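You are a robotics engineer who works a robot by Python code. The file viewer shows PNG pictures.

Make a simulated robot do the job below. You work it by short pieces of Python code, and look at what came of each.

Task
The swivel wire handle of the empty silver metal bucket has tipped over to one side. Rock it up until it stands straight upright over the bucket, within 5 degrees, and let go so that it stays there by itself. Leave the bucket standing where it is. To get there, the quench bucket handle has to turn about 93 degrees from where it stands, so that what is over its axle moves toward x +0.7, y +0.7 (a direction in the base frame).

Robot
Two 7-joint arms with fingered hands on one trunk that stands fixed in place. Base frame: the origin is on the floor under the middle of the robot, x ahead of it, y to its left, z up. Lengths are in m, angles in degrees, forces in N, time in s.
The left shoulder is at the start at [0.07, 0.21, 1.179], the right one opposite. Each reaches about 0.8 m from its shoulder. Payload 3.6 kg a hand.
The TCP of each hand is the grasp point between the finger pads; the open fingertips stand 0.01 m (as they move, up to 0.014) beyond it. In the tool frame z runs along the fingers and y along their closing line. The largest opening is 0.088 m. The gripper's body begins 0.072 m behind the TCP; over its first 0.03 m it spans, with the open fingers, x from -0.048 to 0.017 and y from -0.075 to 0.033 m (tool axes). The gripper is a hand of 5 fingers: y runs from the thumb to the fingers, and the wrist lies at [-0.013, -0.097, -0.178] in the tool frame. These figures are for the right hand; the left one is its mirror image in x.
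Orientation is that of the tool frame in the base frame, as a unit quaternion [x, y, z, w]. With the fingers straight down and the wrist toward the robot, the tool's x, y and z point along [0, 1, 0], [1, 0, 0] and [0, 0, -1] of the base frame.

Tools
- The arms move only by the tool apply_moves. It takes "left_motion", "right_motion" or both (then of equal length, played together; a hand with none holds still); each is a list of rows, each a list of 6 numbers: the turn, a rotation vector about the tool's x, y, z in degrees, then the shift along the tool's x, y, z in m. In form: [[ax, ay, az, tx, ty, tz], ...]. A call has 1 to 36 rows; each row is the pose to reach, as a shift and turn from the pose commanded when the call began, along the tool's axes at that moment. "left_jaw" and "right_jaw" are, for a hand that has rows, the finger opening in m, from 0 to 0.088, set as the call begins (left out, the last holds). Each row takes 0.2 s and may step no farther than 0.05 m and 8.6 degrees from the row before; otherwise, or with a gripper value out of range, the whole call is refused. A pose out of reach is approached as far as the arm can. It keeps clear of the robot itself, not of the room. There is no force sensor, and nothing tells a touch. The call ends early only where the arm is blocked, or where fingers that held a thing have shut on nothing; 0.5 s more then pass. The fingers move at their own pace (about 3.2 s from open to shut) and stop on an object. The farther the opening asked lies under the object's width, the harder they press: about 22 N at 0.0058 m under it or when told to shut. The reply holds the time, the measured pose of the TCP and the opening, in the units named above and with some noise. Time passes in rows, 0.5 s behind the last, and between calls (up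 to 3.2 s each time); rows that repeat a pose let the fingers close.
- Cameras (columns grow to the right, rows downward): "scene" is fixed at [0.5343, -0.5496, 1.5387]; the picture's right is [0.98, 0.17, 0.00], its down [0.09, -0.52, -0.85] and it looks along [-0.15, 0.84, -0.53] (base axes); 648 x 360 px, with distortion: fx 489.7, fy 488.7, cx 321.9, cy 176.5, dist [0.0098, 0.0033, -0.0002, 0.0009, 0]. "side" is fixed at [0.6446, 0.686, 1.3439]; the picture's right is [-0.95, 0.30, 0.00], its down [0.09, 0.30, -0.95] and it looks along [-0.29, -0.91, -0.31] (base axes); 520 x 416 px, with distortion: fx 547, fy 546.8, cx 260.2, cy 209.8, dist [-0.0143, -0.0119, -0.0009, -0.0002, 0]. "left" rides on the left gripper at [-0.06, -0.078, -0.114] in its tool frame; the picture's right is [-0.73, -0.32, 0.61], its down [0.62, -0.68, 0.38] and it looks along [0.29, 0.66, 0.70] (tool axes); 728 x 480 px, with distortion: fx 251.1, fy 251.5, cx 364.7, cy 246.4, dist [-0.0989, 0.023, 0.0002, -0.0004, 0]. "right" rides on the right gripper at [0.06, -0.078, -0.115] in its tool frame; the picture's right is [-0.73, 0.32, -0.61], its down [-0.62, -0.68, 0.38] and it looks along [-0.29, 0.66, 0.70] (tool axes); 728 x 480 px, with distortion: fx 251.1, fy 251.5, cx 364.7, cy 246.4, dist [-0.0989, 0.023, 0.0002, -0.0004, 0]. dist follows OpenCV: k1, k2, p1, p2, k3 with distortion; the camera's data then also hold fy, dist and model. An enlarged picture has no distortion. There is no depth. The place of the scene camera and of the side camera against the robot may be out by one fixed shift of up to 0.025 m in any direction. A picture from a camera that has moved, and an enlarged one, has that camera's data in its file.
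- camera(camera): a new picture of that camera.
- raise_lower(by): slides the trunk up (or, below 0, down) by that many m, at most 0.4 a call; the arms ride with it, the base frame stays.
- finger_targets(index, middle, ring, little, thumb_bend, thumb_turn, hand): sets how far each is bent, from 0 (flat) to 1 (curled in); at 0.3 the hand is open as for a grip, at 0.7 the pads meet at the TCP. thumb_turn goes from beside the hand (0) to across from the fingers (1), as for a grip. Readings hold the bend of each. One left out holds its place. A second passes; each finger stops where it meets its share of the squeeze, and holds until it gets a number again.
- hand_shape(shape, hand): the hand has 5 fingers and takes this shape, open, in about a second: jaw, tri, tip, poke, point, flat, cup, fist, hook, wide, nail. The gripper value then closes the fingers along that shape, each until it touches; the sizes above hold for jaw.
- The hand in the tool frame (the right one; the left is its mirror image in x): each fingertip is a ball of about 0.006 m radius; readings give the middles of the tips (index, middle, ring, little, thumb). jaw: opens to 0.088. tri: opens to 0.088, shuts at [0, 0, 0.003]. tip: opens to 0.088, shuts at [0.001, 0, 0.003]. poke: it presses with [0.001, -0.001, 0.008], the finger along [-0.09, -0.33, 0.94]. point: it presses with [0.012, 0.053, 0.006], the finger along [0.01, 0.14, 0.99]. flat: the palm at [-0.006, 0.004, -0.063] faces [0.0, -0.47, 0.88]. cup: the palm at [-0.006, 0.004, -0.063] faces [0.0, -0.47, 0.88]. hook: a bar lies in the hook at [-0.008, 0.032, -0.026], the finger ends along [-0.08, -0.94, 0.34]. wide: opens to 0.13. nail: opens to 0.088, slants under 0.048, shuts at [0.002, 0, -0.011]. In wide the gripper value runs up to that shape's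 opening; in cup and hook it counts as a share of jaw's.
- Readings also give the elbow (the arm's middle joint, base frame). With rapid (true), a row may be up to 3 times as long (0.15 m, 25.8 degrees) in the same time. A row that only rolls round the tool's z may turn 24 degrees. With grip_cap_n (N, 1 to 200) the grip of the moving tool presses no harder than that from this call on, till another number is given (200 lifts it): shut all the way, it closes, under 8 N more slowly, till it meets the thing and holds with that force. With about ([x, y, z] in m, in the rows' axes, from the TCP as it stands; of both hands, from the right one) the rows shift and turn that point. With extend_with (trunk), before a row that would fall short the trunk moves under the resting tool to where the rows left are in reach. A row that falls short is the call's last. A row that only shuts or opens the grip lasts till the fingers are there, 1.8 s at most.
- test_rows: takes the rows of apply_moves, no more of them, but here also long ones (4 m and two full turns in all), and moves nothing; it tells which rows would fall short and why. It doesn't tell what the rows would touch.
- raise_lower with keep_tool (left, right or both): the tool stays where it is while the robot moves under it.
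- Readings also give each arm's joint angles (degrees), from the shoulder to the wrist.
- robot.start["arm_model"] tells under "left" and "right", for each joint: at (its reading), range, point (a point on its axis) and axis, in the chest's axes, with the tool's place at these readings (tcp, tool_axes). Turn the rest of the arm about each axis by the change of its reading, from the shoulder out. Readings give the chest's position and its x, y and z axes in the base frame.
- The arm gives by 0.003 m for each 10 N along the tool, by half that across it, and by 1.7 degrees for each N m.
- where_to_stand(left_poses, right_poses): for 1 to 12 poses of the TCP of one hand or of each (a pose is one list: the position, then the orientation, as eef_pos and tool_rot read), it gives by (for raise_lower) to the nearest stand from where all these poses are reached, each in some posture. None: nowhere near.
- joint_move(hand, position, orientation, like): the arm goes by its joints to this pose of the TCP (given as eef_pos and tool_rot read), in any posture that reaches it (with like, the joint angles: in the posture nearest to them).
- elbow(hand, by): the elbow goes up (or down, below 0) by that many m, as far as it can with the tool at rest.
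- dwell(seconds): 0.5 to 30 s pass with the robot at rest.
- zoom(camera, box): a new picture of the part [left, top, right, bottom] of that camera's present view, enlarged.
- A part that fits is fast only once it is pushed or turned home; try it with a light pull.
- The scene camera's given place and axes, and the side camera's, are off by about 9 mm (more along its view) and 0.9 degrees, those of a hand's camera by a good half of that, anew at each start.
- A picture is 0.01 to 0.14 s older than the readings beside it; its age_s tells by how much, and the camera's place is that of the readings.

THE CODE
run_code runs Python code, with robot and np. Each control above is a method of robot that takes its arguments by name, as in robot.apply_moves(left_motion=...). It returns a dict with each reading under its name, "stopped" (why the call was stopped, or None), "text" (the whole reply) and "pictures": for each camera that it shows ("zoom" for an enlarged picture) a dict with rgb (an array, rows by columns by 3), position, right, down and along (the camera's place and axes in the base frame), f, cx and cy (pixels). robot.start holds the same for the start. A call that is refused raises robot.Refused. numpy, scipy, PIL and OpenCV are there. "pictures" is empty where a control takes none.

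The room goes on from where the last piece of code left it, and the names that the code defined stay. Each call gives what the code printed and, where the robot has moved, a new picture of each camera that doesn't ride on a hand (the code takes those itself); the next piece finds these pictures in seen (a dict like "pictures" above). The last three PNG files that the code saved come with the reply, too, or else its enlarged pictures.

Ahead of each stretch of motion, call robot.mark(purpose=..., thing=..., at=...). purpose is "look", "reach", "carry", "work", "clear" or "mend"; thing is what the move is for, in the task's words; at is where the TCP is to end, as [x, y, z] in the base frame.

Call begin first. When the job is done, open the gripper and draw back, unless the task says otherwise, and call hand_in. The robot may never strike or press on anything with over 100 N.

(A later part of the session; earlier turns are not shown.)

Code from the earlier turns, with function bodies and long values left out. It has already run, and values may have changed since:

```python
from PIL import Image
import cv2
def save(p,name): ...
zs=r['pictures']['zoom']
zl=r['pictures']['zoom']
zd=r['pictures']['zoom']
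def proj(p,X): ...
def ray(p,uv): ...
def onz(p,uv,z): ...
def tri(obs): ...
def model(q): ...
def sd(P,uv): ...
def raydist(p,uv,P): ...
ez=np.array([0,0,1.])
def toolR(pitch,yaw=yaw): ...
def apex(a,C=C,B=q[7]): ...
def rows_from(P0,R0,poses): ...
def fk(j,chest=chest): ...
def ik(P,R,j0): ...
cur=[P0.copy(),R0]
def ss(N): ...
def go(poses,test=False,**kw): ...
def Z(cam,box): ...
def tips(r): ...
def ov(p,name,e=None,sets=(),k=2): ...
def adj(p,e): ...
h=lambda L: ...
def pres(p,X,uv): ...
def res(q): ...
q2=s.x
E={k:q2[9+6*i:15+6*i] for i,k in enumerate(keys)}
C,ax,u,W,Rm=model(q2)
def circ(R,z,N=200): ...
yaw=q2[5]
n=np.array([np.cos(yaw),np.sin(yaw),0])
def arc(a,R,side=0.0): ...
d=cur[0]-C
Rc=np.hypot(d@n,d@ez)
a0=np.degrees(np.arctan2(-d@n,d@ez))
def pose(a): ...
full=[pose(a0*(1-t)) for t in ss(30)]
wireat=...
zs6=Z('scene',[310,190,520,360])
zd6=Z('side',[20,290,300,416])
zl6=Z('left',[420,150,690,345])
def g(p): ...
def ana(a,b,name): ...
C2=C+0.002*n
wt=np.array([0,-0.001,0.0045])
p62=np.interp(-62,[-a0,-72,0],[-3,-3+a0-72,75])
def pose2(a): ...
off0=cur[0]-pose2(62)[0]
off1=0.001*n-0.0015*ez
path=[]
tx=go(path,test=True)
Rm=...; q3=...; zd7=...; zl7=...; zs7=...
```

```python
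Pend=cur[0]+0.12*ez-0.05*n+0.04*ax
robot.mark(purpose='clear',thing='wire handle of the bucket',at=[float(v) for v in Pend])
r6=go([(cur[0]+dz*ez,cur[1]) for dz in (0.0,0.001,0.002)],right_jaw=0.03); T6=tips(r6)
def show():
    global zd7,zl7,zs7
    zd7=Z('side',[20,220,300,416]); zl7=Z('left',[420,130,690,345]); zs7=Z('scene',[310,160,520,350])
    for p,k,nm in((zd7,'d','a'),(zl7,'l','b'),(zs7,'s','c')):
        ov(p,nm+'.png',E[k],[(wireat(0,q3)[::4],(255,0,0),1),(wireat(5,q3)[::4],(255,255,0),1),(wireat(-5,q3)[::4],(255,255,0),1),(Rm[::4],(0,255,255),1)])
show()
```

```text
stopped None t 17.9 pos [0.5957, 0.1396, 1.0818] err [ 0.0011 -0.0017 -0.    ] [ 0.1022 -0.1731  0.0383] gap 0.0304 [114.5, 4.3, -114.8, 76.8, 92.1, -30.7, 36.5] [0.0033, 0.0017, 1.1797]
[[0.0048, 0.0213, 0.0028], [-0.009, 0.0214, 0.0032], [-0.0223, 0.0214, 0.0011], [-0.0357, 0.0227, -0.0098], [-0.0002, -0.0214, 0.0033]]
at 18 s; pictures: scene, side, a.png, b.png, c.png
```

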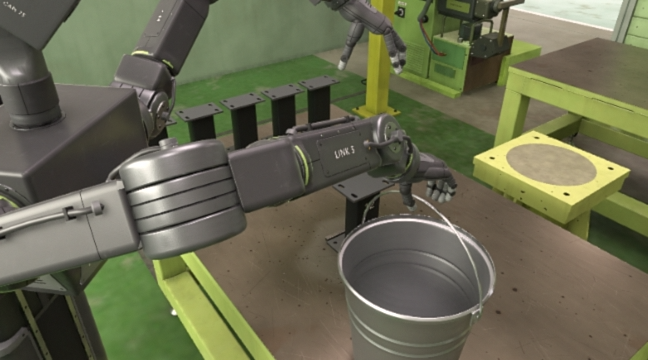

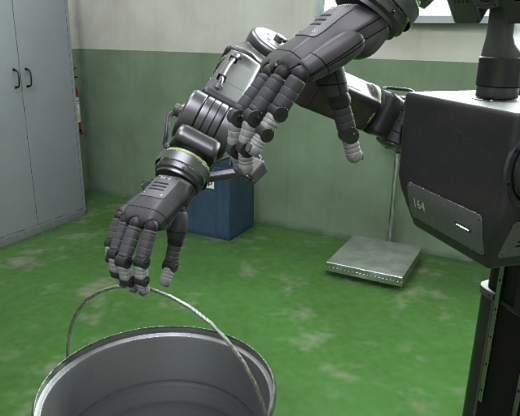

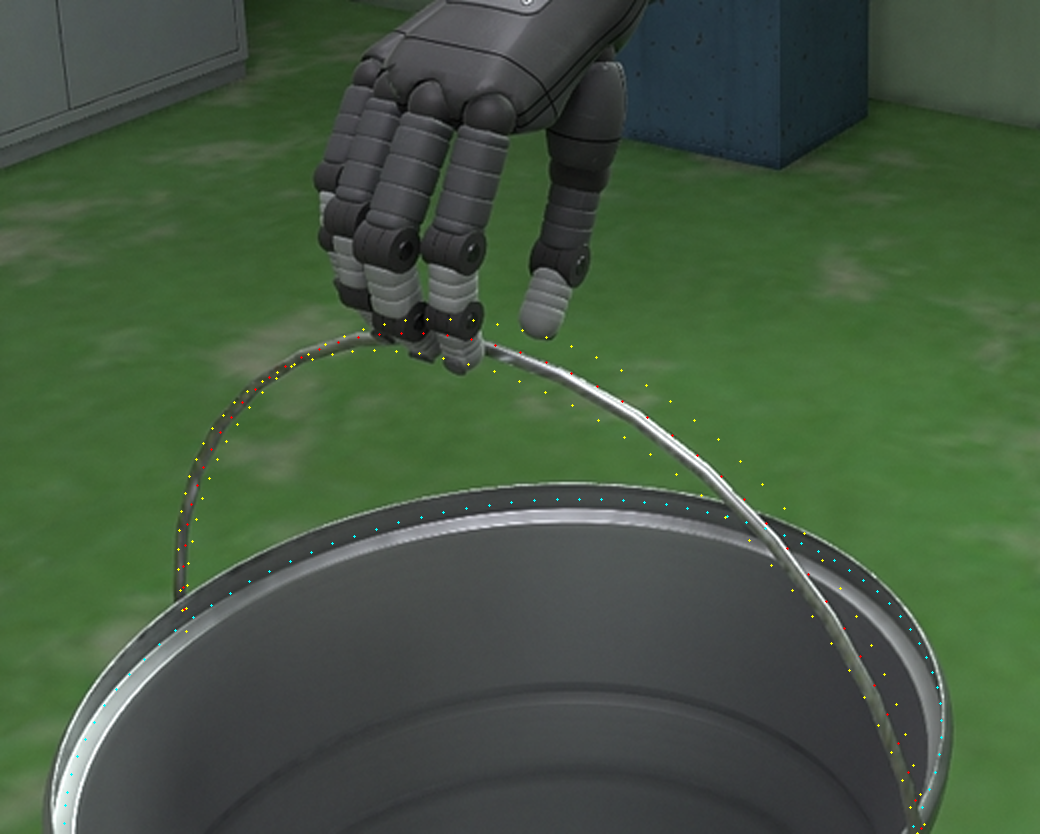

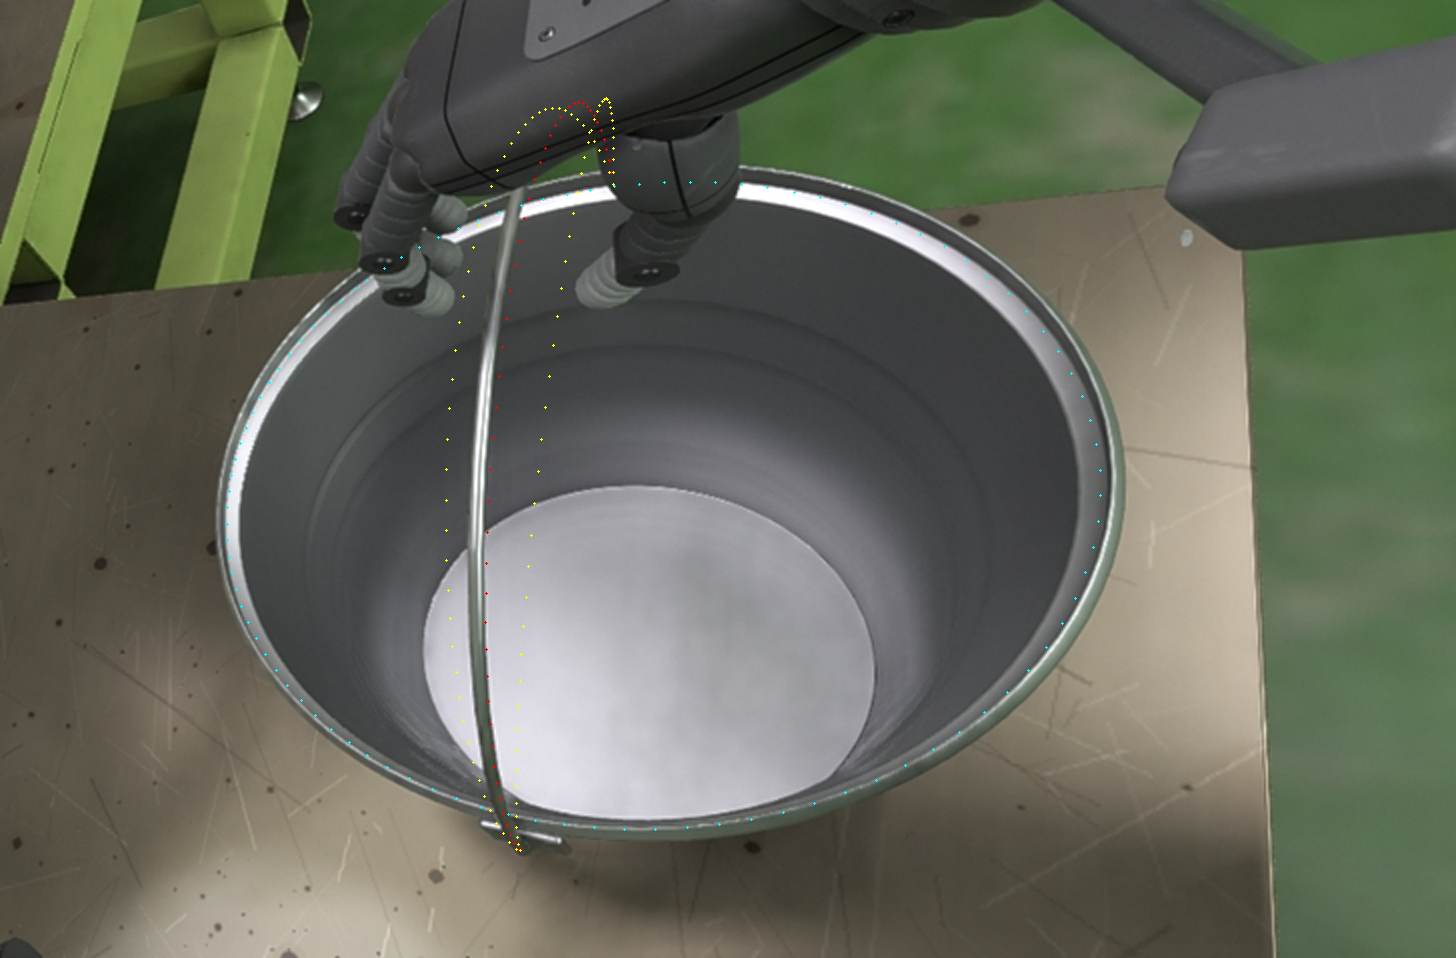

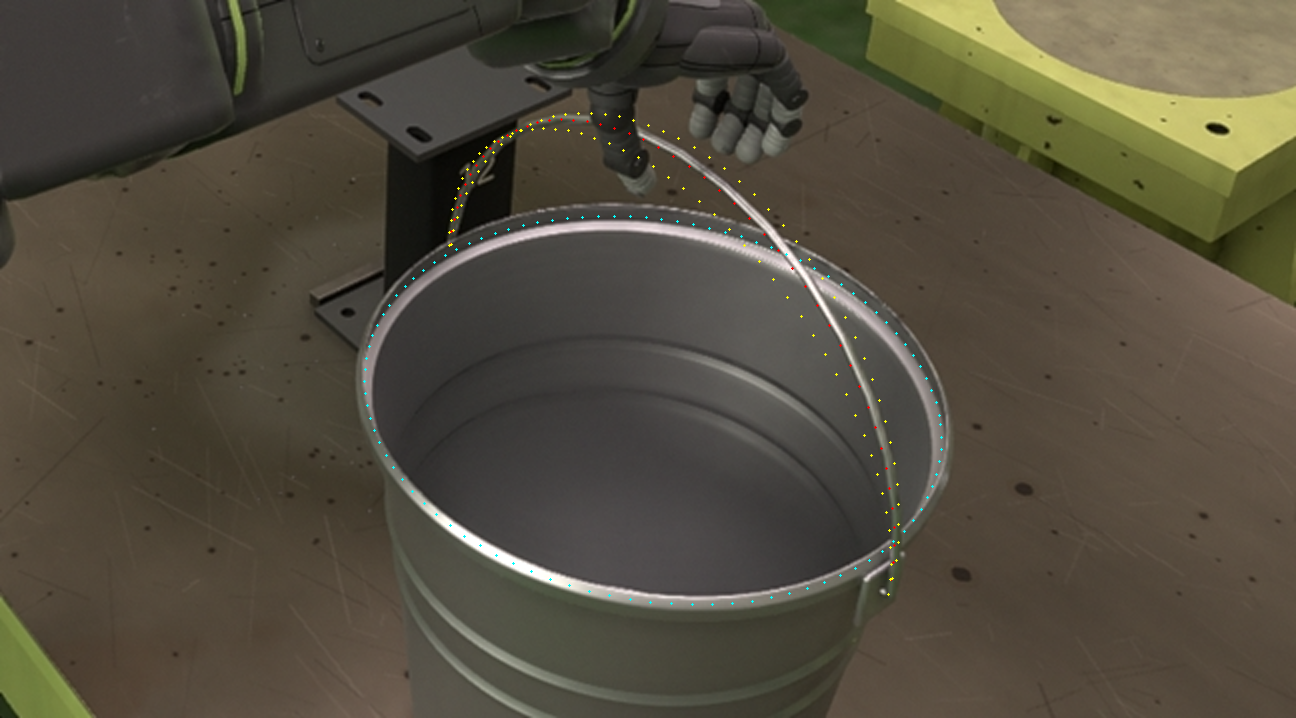

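```python
zl_rel=zl7; zs_rel=zs7
path=[(cur[0]+0.11*ez*(1-(1-t)**1.5)+(-0.06*n+0.08*ax)*t**2,cur[1]) for t in ss(11)]
tx=go(path,test=True); print(tx)
if 'every row is in reach' in tx:
    robot.mark(purpose='clear',thing='wire handle of the bucket',at=[float(v) for v in path[-1][0]])
    r7=go(path,right_jaw=0.088)
    show()
```

```text
every row is in reach
right fingertips at the last pose, as now bent (base frame): [[0.619, 0.06, 1.194], [0.629, 0.05, 1.194], [0.638, 0.04, 1.196], [0.647, 0.031, 1.207], [0.593, 0.027, 1.185]]
stopped None t 20.5 pos [0.6074, 0.0422, 1.193] err [-0.0014 -0.0001  0.0012] [ 0.2074 -0.2166  0.0428] gap 0.0826 [119.2, 19.5, -103.4, 77.6, 105.8, -45.0, 15.0] [0.0036, 0.0005, 1.1785]
[[0.0053, 0.0499, 0.0023], [-0.0092, 0.0495, 0.0031], [-0.0231, 0.0504, 0.0011], [-0.0372, 0.0484, -0.0161], [-0.0002, -0.0519, 0.0009]]
at 21 s; pictures: scene, side, a.png, b.png, c.png
```

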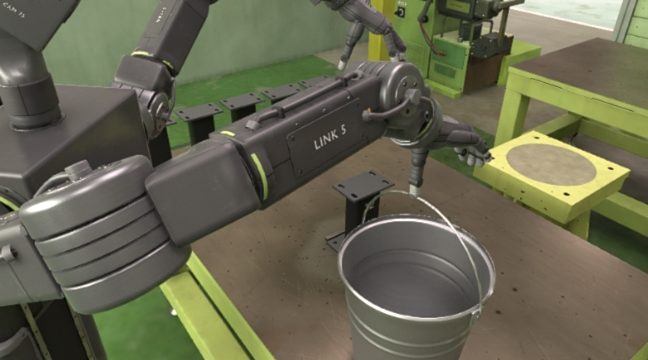

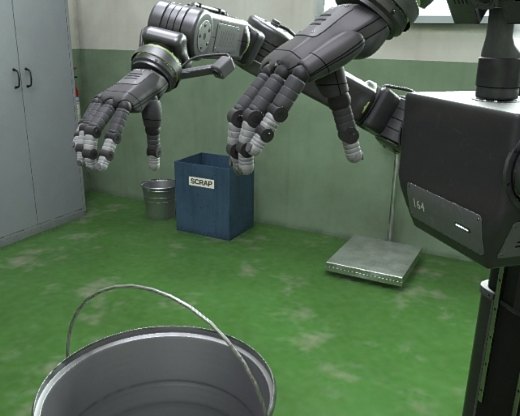

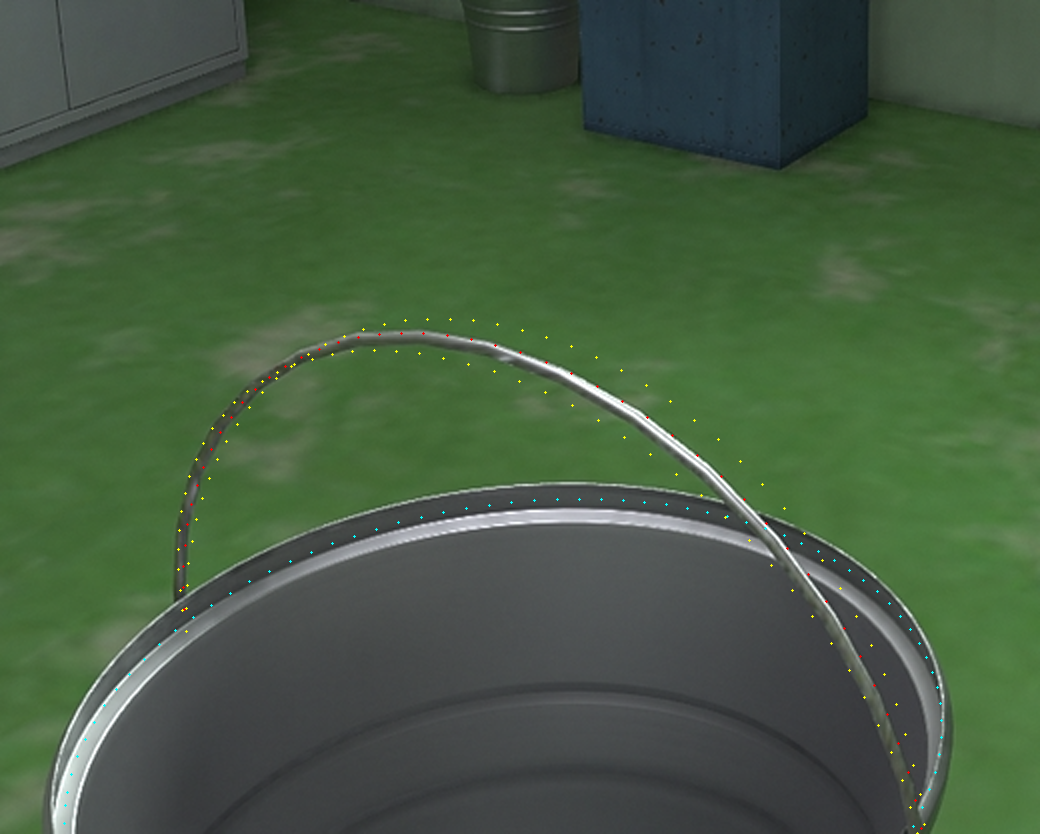

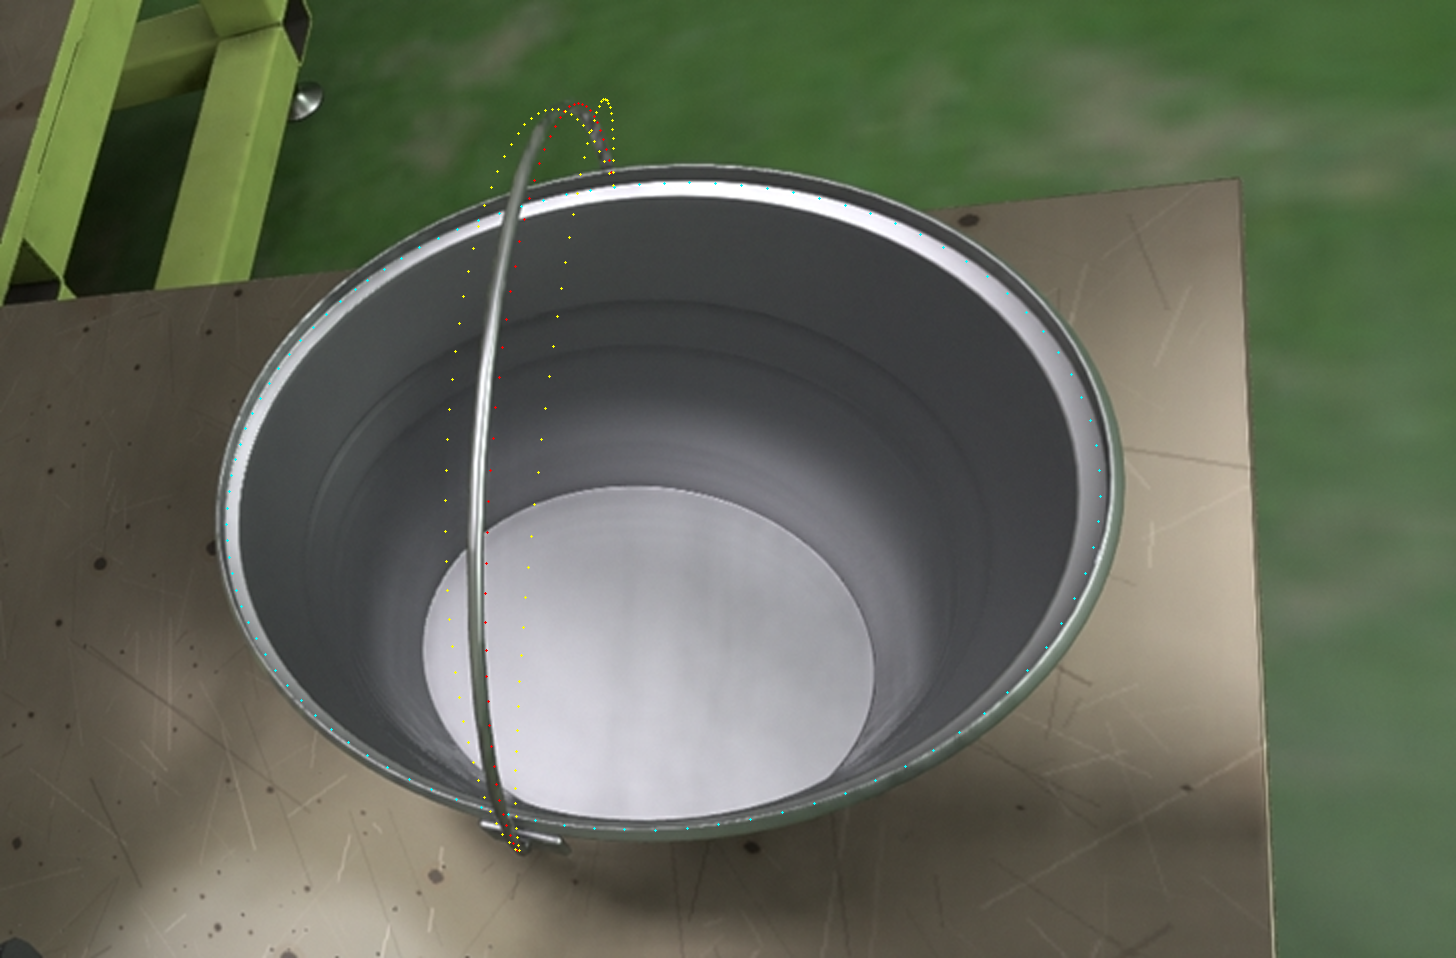

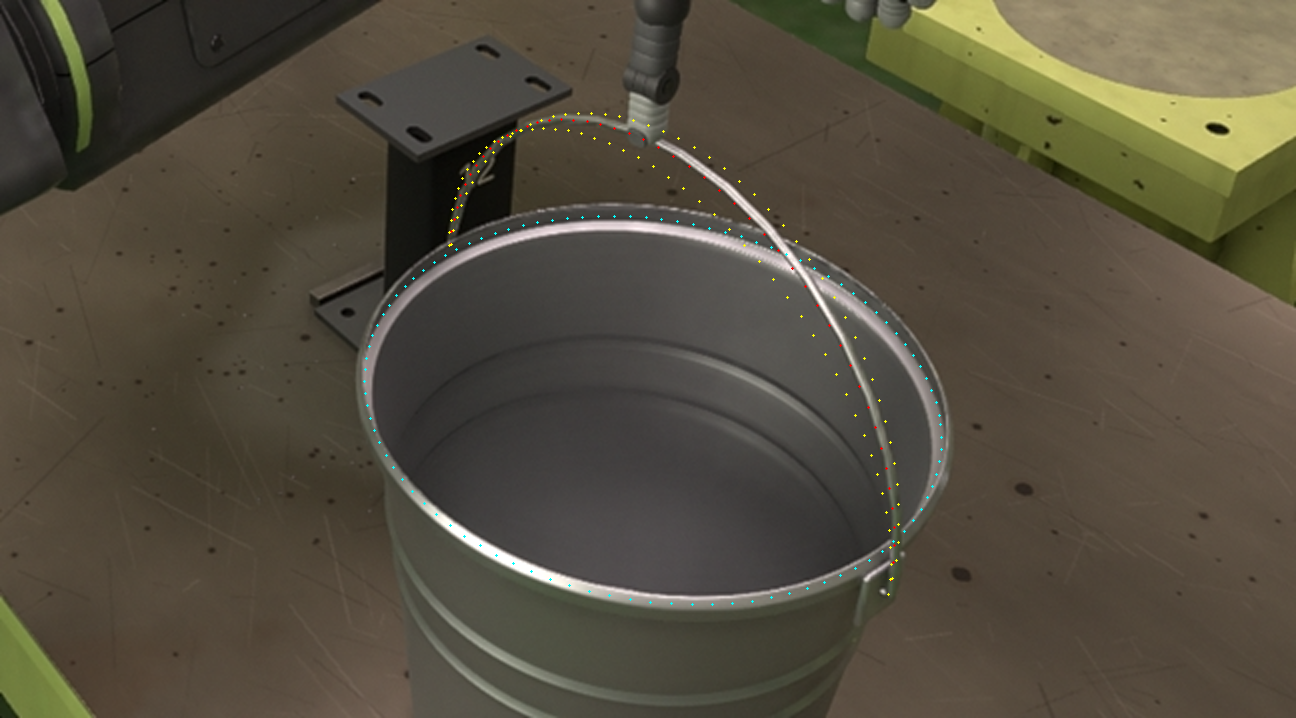

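Request:
hand_in()

```text
Handed in.
```

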